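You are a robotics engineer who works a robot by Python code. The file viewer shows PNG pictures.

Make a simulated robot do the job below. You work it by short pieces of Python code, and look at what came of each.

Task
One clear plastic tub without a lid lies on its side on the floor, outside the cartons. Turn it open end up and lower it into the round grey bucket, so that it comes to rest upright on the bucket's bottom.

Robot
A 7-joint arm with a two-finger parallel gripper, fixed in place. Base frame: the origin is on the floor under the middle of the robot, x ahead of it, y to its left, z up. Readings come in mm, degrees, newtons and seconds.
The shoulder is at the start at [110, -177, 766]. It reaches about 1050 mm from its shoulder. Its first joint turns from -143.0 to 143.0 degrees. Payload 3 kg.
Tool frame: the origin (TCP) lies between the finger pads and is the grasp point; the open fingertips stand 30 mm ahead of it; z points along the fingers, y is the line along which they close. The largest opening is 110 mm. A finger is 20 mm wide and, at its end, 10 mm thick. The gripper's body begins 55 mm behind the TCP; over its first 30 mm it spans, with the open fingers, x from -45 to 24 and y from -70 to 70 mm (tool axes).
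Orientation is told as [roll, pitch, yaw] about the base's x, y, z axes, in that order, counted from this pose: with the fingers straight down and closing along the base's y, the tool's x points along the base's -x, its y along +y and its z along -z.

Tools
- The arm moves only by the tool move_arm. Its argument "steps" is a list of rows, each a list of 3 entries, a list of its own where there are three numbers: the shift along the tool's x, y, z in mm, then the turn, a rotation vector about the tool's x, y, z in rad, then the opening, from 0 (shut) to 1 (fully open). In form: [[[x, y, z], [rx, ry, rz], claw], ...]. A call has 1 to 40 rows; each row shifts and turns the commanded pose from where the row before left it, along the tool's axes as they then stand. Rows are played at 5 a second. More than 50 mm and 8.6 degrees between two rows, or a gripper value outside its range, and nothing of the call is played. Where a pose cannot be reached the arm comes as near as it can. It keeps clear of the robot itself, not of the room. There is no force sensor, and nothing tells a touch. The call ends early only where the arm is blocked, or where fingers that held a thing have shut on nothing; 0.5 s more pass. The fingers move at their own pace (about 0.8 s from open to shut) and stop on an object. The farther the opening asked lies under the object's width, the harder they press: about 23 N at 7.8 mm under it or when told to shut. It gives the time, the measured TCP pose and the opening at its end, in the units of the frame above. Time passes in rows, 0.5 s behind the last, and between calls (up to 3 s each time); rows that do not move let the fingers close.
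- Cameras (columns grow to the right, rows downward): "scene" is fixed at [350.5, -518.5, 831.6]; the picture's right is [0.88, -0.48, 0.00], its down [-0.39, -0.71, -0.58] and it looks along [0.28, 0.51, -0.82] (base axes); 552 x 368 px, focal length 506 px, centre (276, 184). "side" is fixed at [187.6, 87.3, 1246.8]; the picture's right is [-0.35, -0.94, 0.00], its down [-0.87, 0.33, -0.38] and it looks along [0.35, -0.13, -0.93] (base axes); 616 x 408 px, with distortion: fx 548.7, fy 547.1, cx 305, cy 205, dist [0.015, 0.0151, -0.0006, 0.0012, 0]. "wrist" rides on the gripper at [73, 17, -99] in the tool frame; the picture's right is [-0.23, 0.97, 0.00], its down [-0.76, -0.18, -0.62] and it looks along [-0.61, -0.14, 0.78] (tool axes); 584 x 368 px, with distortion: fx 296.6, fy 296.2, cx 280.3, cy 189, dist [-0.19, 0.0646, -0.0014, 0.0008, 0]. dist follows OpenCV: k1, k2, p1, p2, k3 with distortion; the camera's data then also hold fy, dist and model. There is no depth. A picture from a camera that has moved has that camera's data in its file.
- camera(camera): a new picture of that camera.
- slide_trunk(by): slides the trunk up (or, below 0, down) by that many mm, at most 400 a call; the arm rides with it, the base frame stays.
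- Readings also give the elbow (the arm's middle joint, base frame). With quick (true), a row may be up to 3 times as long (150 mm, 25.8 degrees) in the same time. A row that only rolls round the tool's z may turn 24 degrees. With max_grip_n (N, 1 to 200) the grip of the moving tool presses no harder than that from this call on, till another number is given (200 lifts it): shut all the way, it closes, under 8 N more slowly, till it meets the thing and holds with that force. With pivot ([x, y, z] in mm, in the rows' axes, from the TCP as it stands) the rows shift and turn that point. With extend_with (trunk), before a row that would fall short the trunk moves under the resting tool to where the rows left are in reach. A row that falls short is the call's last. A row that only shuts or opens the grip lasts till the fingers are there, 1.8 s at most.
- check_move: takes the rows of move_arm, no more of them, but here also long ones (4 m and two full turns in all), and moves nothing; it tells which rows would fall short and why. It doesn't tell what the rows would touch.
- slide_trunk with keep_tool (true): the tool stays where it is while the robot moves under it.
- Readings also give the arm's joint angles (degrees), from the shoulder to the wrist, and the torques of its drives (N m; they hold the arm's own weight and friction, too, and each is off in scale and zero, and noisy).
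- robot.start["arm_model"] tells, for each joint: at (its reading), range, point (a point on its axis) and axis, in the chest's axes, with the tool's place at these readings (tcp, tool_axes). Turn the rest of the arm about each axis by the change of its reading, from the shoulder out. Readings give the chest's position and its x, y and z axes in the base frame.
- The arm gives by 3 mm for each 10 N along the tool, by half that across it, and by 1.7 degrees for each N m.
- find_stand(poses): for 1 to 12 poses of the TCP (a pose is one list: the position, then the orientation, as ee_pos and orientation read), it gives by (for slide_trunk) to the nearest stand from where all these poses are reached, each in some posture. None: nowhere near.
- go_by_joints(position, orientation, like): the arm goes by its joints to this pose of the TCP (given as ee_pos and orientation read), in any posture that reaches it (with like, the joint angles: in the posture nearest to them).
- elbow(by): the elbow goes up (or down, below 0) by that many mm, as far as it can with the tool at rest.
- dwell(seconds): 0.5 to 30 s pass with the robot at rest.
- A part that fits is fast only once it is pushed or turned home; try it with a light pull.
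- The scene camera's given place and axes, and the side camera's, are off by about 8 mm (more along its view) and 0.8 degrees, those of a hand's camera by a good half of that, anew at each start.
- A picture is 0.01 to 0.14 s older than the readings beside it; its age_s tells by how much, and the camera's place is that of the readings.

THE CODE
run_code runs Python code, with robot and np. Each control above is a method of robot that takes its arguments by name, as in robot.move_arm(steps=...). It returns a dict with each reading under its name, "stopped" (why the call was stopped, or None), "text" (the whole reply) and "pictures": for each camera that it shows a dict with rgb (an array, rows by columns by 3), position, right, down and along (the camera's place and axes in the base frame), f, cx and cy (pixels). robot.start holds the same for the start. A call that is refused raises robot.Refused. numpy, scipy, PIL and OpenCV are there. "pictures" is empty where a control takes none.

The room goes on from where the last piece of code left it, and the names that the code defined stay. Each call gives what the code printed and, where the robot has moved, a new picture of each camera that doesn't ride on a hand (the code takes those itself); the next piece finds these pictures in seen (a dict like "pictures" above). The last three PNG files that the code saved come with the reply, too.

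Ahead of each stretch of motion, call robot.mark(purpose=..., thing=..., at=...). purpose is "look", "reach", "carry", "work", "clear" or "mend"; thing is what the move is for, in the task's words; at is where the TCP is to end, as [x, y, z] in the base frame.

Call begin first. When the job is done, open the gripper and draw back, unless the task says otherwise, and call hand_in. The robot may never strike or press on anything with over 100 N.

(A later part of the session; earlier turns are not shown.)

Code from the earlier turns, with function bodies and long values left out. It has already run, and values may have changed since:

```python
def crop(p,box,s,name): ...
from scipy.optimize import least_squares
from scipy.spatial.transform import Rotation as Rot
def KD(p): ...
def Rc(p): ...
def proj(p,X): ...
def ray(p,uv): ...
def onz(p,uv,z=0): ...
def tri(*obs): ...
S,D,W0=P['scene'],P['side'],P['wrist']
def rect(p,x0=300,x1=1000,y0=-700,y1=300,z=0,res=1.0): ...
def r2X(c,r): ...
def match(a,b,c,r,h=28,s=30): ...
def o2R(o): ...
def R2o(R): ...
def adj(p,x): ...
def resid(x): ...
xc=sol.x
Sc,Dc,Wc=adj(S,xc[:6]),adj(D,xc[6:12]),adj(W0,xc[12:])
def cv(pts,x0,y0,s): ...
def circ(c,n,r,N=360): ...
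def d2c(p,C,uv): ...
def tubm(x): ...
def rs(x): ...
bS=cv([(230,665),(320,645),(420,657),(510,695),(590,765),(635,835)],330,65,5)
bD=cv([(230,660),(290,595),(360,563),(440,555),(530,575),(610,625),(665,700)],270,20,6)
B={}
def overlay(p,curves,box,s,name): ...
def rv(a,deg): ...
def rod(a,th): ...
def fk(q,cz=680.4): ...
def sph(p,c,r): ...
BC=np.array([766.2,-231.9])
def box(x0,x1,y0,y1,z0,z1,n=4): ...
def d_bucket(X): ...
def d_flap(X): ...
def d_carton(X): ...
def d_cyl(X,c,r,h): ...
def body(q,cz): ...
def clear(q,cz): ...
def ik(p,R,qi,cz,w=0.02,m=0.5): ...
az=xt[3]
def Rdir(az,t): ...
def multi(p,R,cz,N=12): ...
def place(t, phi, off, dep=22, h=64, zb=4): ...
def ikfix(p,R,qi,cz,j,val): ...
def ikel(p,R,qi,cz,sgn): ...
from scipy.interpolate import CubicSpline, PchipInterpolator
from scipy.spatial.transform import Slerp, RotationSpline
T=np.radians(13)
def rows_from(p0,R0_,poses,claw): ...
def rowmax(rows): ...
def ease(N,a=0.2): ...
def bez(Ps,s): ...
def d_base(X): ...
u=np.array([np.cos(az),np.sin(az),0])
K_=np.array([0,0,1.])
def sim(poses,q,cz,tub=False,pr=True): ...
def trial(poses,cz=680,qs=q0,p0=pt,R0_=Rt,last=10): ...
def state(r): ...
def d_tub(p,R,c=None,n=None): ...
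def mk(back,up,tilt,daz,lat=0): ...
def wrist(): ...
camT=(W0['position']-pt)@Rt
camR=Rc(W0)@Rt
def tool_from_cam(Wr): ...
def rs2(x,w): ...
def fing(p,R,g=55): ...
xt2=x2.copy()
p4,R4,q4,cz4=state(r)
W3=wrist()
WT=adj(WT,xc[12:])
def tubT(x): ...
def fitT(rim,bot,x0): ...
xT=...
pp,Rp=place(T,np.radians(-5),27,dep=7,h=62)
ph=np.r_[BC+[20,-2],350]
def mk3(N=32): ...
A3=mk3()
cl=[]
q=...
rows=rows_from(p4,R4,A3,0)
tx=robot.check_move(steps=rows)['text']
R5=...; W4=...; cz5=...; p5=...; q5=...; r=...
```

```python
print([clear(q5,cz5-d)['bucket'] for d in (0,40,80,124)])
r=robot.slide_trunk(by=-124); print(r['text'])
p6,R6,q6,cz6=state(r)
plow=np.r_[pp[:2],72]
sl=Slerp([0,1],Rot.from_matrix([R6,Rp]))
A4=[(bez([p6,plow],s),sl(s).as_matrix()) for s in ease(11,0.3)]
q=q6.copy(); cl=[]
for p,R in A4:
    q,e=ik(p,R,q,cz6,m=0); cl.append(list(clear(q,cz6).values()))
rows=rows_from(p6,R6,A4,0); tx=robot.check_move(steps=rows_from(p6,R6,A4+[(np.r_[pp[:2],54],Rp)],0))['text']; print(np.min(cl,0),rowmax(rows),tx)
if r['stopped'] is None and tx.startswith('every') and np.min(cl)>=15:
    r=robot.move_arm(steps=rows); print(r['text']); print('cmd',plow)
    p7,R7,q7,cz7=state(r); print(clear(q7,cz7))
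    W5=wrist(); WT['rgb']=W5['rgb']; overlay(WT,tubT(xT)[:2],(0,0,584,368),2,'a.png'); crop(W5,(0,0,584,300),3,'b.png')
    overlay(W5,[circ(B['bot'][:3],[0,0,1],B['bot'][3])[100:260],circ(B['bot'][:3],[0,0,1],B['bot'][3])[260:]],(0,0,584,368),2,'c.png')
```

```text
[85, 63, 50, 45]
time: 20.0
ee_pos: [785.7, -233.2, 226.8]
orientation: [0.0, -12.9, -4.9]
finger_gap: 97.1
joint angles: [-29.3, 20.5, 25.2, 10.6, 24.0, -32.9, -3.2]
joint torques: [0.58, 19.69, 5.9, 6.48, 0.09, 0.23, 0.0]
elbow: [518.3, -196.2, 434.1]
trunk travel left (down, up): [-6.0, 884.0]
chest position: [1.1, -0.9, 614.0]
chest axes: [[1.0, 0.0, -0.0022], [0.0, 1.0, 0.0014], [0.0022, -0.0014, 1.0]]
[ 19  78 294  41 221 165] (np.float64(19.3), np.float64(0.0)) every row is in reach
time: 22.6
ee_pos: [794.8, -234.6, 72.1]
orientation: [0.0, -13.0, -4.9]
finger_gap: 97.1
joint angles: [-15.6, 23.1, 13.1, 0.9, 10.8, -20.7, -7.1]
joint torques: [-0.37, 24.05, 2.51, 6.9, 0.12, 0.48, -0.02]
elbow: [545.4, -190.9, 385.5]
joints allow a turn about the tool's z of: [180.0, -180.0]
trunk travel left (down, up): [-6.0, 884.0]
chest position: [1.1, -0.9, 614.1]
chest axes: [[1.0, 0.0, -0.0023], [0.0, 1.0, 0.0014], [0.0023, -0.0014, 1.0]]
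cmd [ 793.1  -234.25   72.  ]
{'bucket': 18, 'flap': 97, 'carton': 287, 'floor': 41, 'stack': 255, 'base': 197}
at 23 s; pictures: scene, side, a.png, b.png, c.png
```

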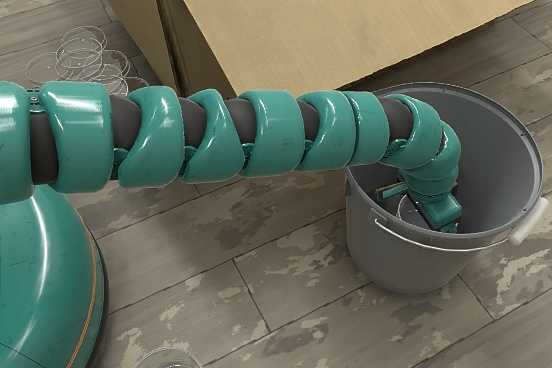

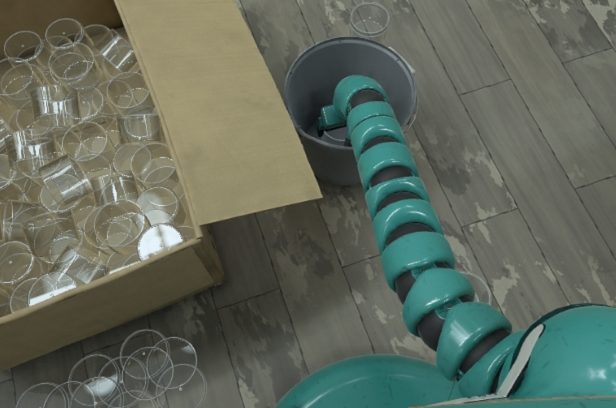

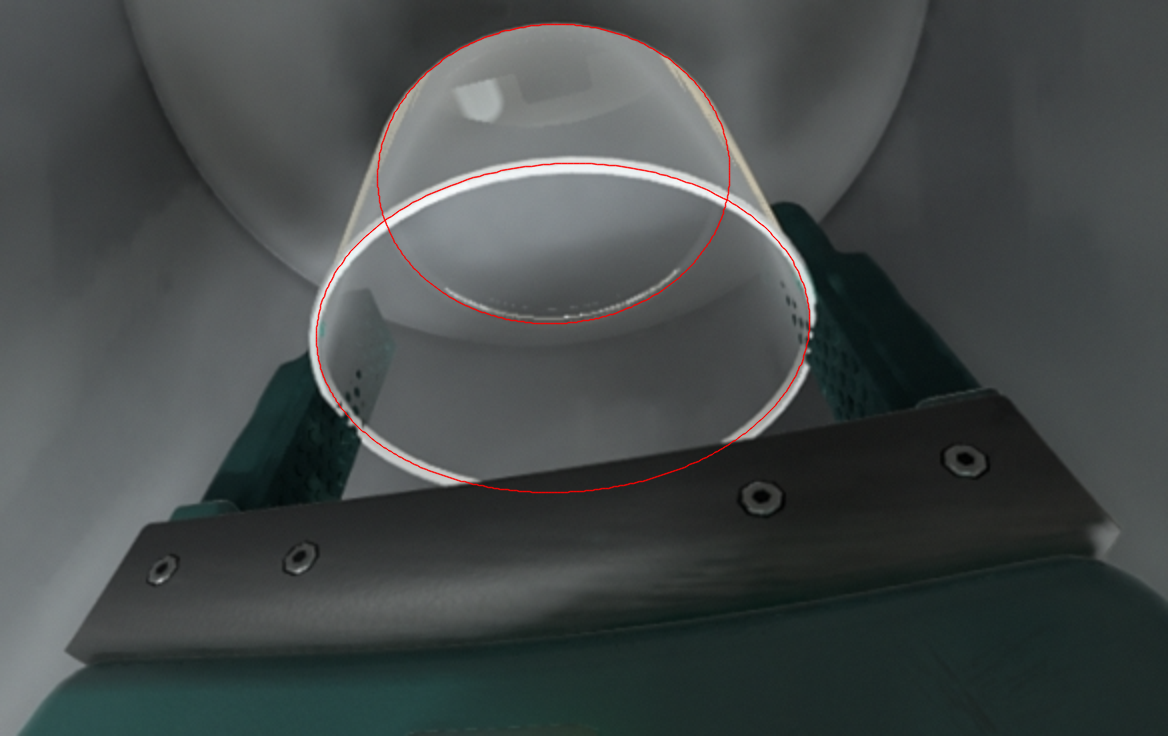

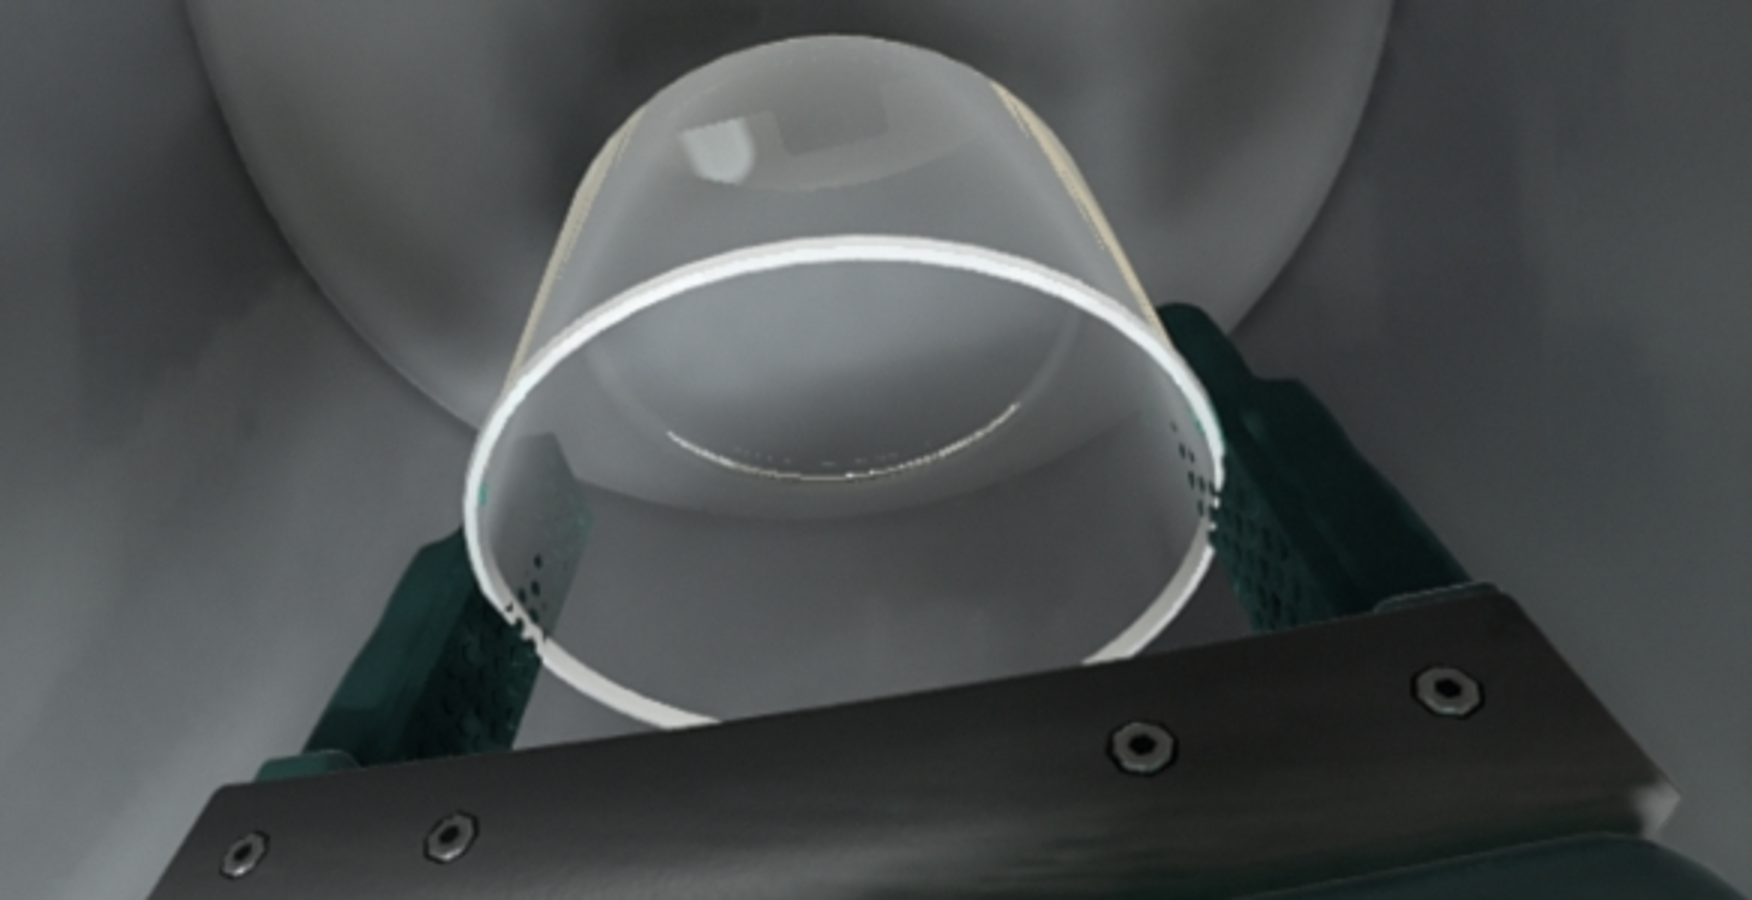

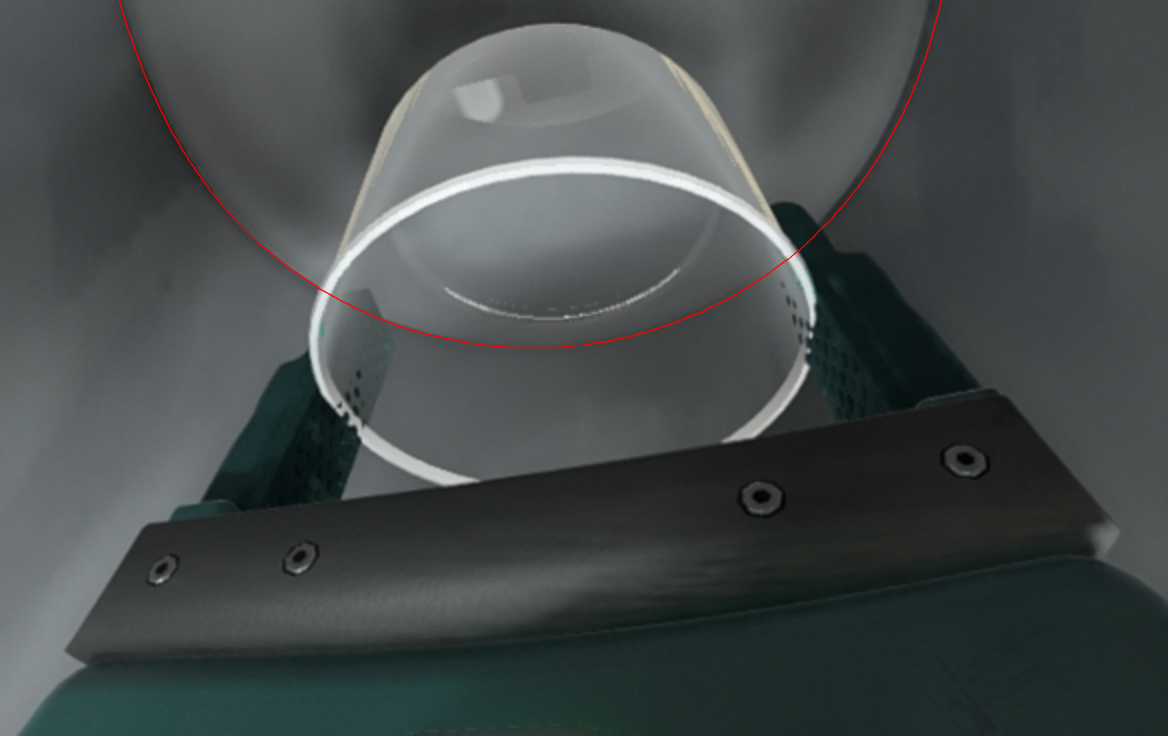

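```python
b5=cv([(187,0),(215,85),(260,190),(320,287),(400,378),(470,430),(620,493),(700,512),(800,519),(900,510),(1000,480),(1245,320),(1310,225),(1360,125),(1393,10)],0,0,3)
b4=cv([(300,0),(350,55),(420,115),(890,72),(945,5)],140,0,5)
def camat(p,R):
    w=dict(WT); w['position']=p+R@WT['position']; w['right'],w['down'],w['along']=Rc(WT)@R.T; return w
for w5,w4 in ((W5,W4),(camat(p7,R7),camat(p5,R5))):
    def f(x):
        C=circ(x[:3],[0,0,1],x[3]); C2=circ(x[:3]+[x[4],x[5],0],[0,0,1],x[3])
        return np.r_[d2c(Sc,C,bS)*2,d2c(Dc,C,bD)*2,d2c(w5,C2,b5),d2c(w4,C,b4),x[4:6]]
    s=least_squares(f,list(B['bot'])+[0,0]); print(s.x,np.abs(s.fun).max(),w5['position'])
bt=p7+tubT(xT)[1]@R7.T; print('tub bottom',bt.mean(0),bt[:,2].min(),bt[:,2].max())
```

```text
[ 769.15 -231.44    0.97  102.39    0.11   -1.28] 1.67024896670053 [ 704.2  -213.05  152.55]
[ 769.29 -230.81    0.49  102.75    0.83    0.52] 1.7175998402321047 [ 705.44 -210.92  152.94]
tub bottom [ 795.74 -234.42   17.3 ] 16.886048294105827 17.716603046205847
at 23 s; pictures: none, as the robot has not moved
```

```python
pend=p7+[-2,0.3,-15]
A5=[(bez([p7,pend],s),R7) for s in (0.25,0.55,0.78,0.92,1.0)]
sim(A5[-1:],q7,cz7,True)
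rows=rows_from(p7,R7,A5,0); tx=robot.check_move(steps=rows)['text']; print(tx)
if tx.startswith('every'):
    r=robot.move_arm(steps=rows); print(r['text']); print('cmd',pend)
    p8,R8,q8,cz8=state(r); print(clear(q8,cz8))
    W6=wrist(); WT['rgb']=W6['rgb']; overlay(WT,tubT(xT)[:2],(0,0,584,368),2,'a.png'); crop(W6,(0,0,584,300),3,'b.png')
```

```text
[ 793. -234.   57.] [ -8.  23.   8.   1.   7. -20.  -5.] 0.0 [17, 97, 297, 26, 247, 201] {'bucket': 1, 'flap': 255, 'floor': 1}
every row is in reach
time: 23.9
ee_pos: [794.0, -234.1, 61.2]
orientation: [-0.1, -13.1, -4.9]
finger_gap: 97.1
joint angles: [-11.6, 23.2, 10.5, 0.4, 8.8, -19.8, -5.9]
joint torques: [-0.1, 0.44, -0.41, -12.22, 0.15, -2.1, -0.06]
elbow: [546.0, -191.7, 384.0]
joints allow a turn about the tool's z of: [170.0, -180.0]
trunk travel left (down, up): [-6.0, 884.0]
chest position: [0.6, -0.8, 614.2]
chest axes: [[1.0, -0.0001, -0.0014], [0.0001, 1.0, 0.0012], [0.0014, -0.0012, 1.0]]
cmd [ 792.8 -234.3   57.1]
{'bucket': 17, 'flap': 97, 'carton': 292, 'floor': 30, 'stack': 252, 'base': 201}
at 24 s; pictures: scene, side, a.png, b.png
```

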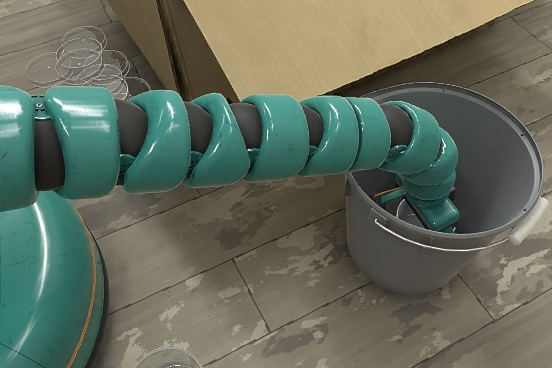

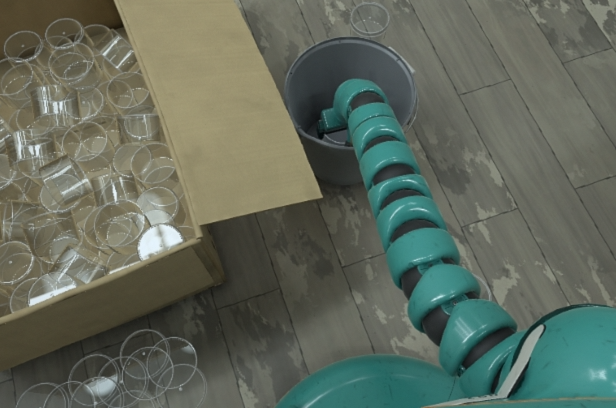

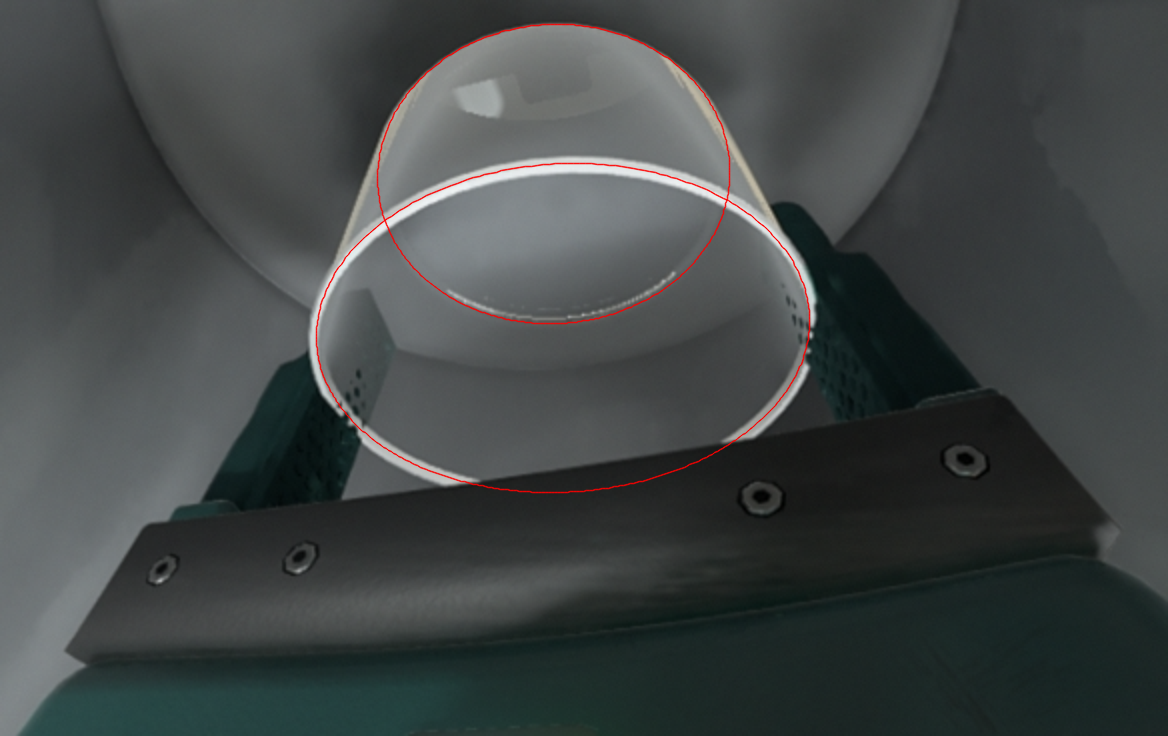

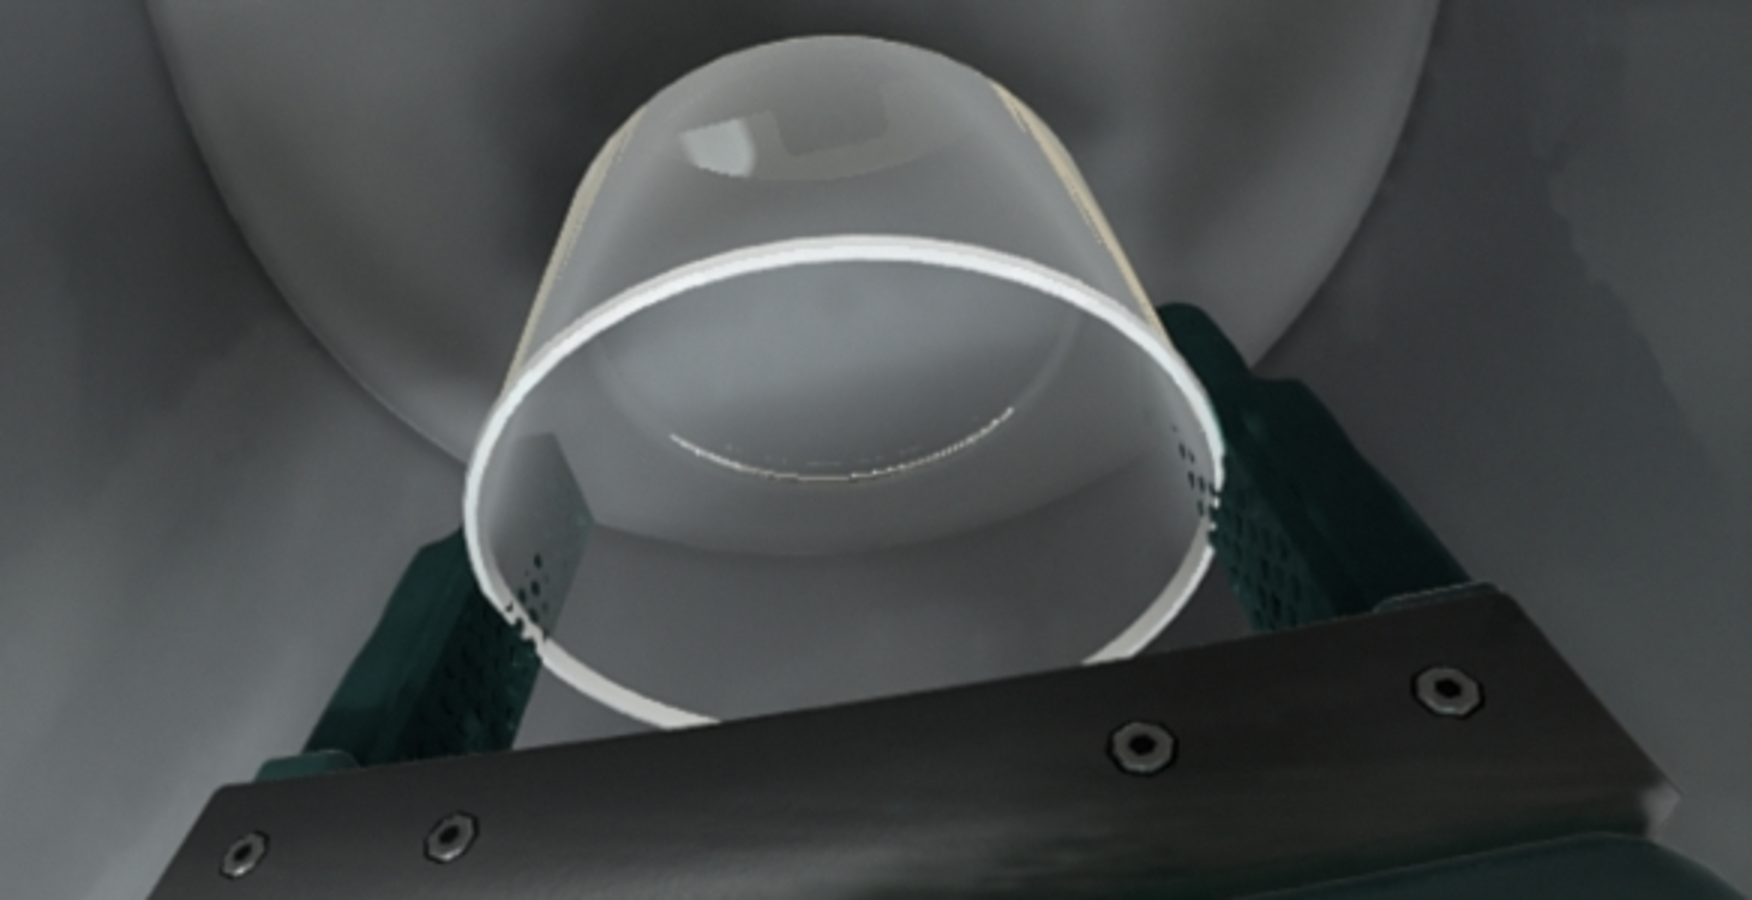

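```python
pout=np.array([782,-233.5,345.])
A6=[(bez([pend,pend+[0,0,120],pout],s),R7) for s in ease(14,0.3)]
q=q8.copy(); cl=[]
for p,R in A6:
    q,e=ik(p,R,q,cz8,m=0); cl.append(list(clear(q,cz8).values()))
rows=[[[0,0,0],[0,0,0],1]]+rows_from(pend,R7,A6,1); tx=robot.check_move(steps=rows)['text']; print(np.array(cl)[:,0],np.min(cl,0),rowmax(rows),tx)
if tx.startswith('every') and np.min(cl)>=15:
    robot.mark(purpose='clear',thing='clear plastic tub standing in the round grey bucket',at=[float(a) for a in pout])
    r=robot.move_arm(steps=rows); print(r['text'])
    p9,R9,q9,cz9=state(r)
    S2,D2=adj(robot.camera(camera='scene')['pictures']['scene'],xc[:6]),adj(robot.camera(camera='side')['pictures']['side'],xc[6:12])
    tb=[p8+c@R8.T for c in tubT(xT)[:2]]
    W7=wrist(); overlay(W7,tb,(0,0,584,368),2,'a.png'); crop(S2,(330,65,552,305),5,'b.png'); overlay(D2,tb+[circ(B['top'][:3],[0,0,1],B['top'][3])],(270,20,430,200),6,'c.png')
```

```text
[18 19 20 22 24 27 31 43 47 52 60 71 78 82] [ 18  79 273  30 252 201] (np.float64(30.5), np.float64(0.0)) every row is in reach
time: 27.7
ee_pos: [780.4, -233.3, 344.7]
orientation: [0.0, -13.1, -4.9]
finger_gap: 109.9
joint angles: [-39.5, 25.9, 31.4, 9.0, 15.3, -35.6, -10.4]
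joint torques: [0.9, 15.99, 3.37, 5.72, 0.01, 0.26, 0.0]
elbow: [520.2, -171.2, 525.4]
joints allow a turn about the tool's z of: [190.0, -170.0]
trunk travel left (down, up): [-6.0, 884.0]
chest position: [1.1, -1.2, 615.2]
chest axes: [[1.0, 0.0, -0.0022], [0.0, 1.0, 0.0012], [0.0022, -0.0012, 1.0]]
at 28 s; pictures: scene, side, a.png, b.png, c.png
```

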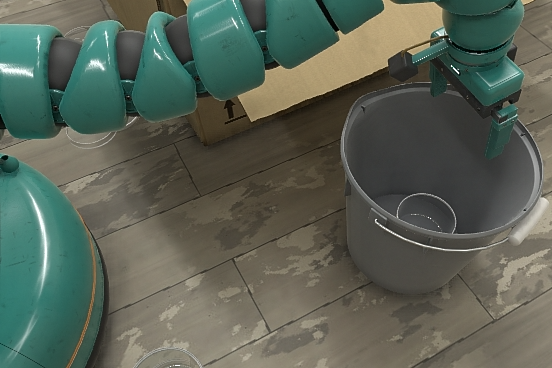

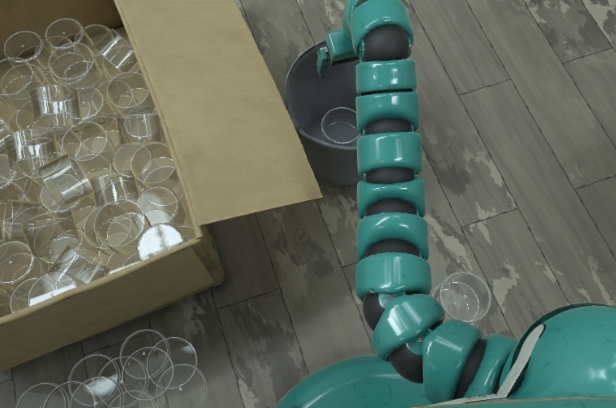

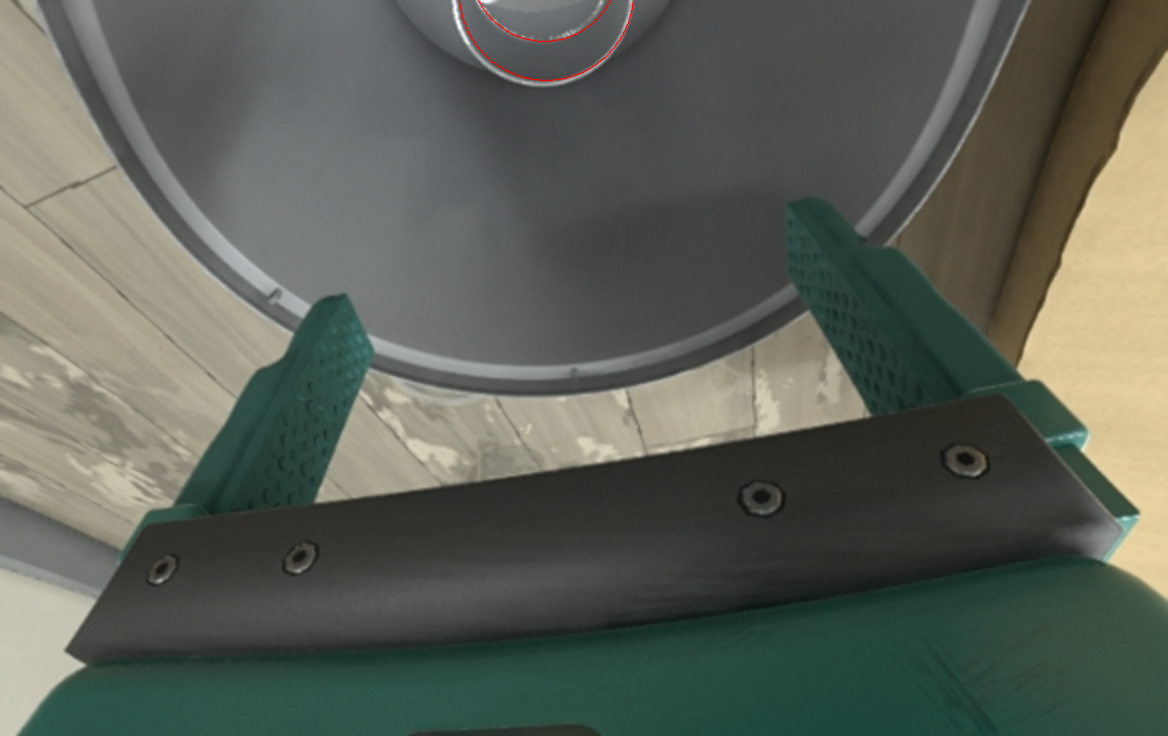

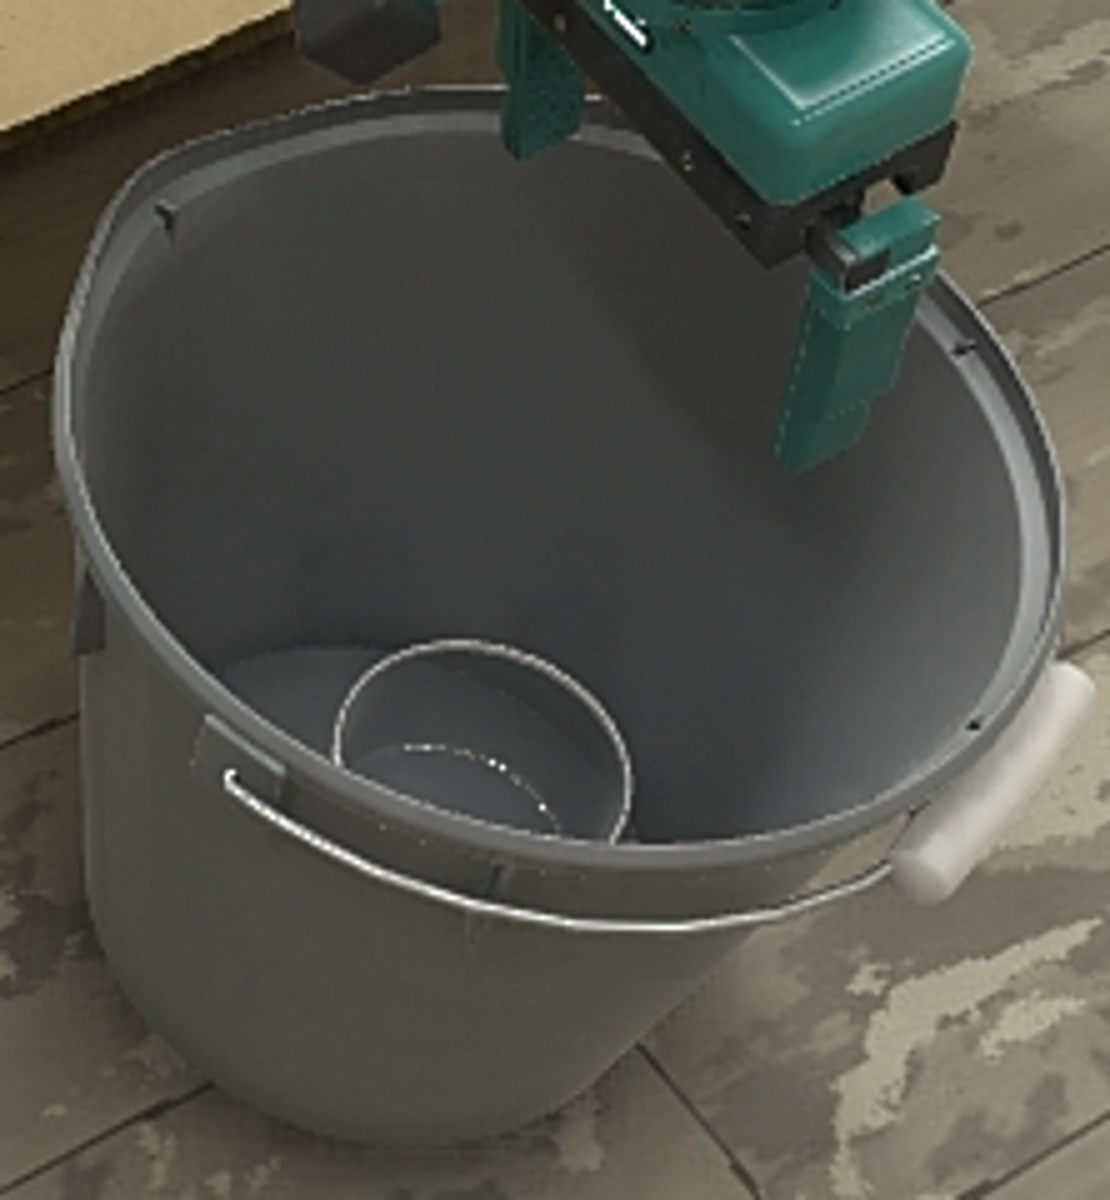

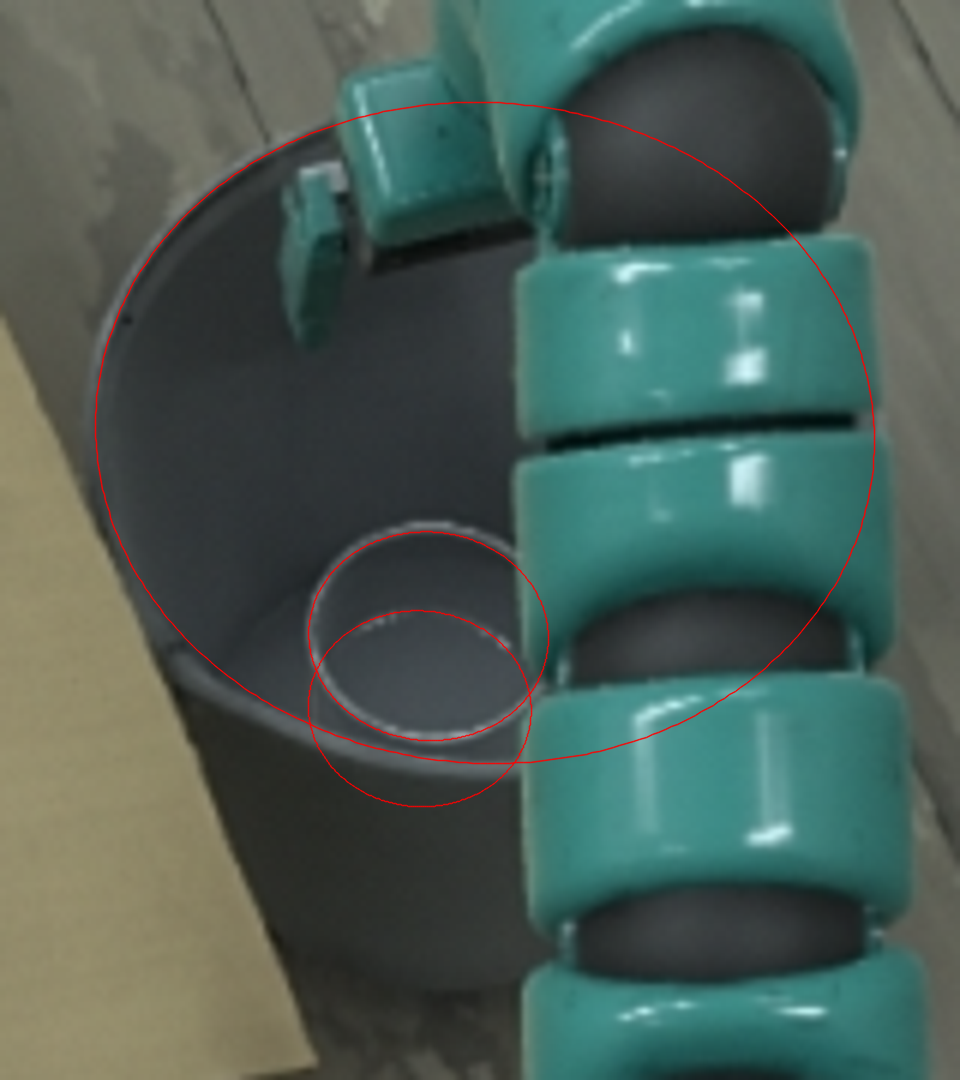

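Request:
hand_in()

```text
Handed in.
```

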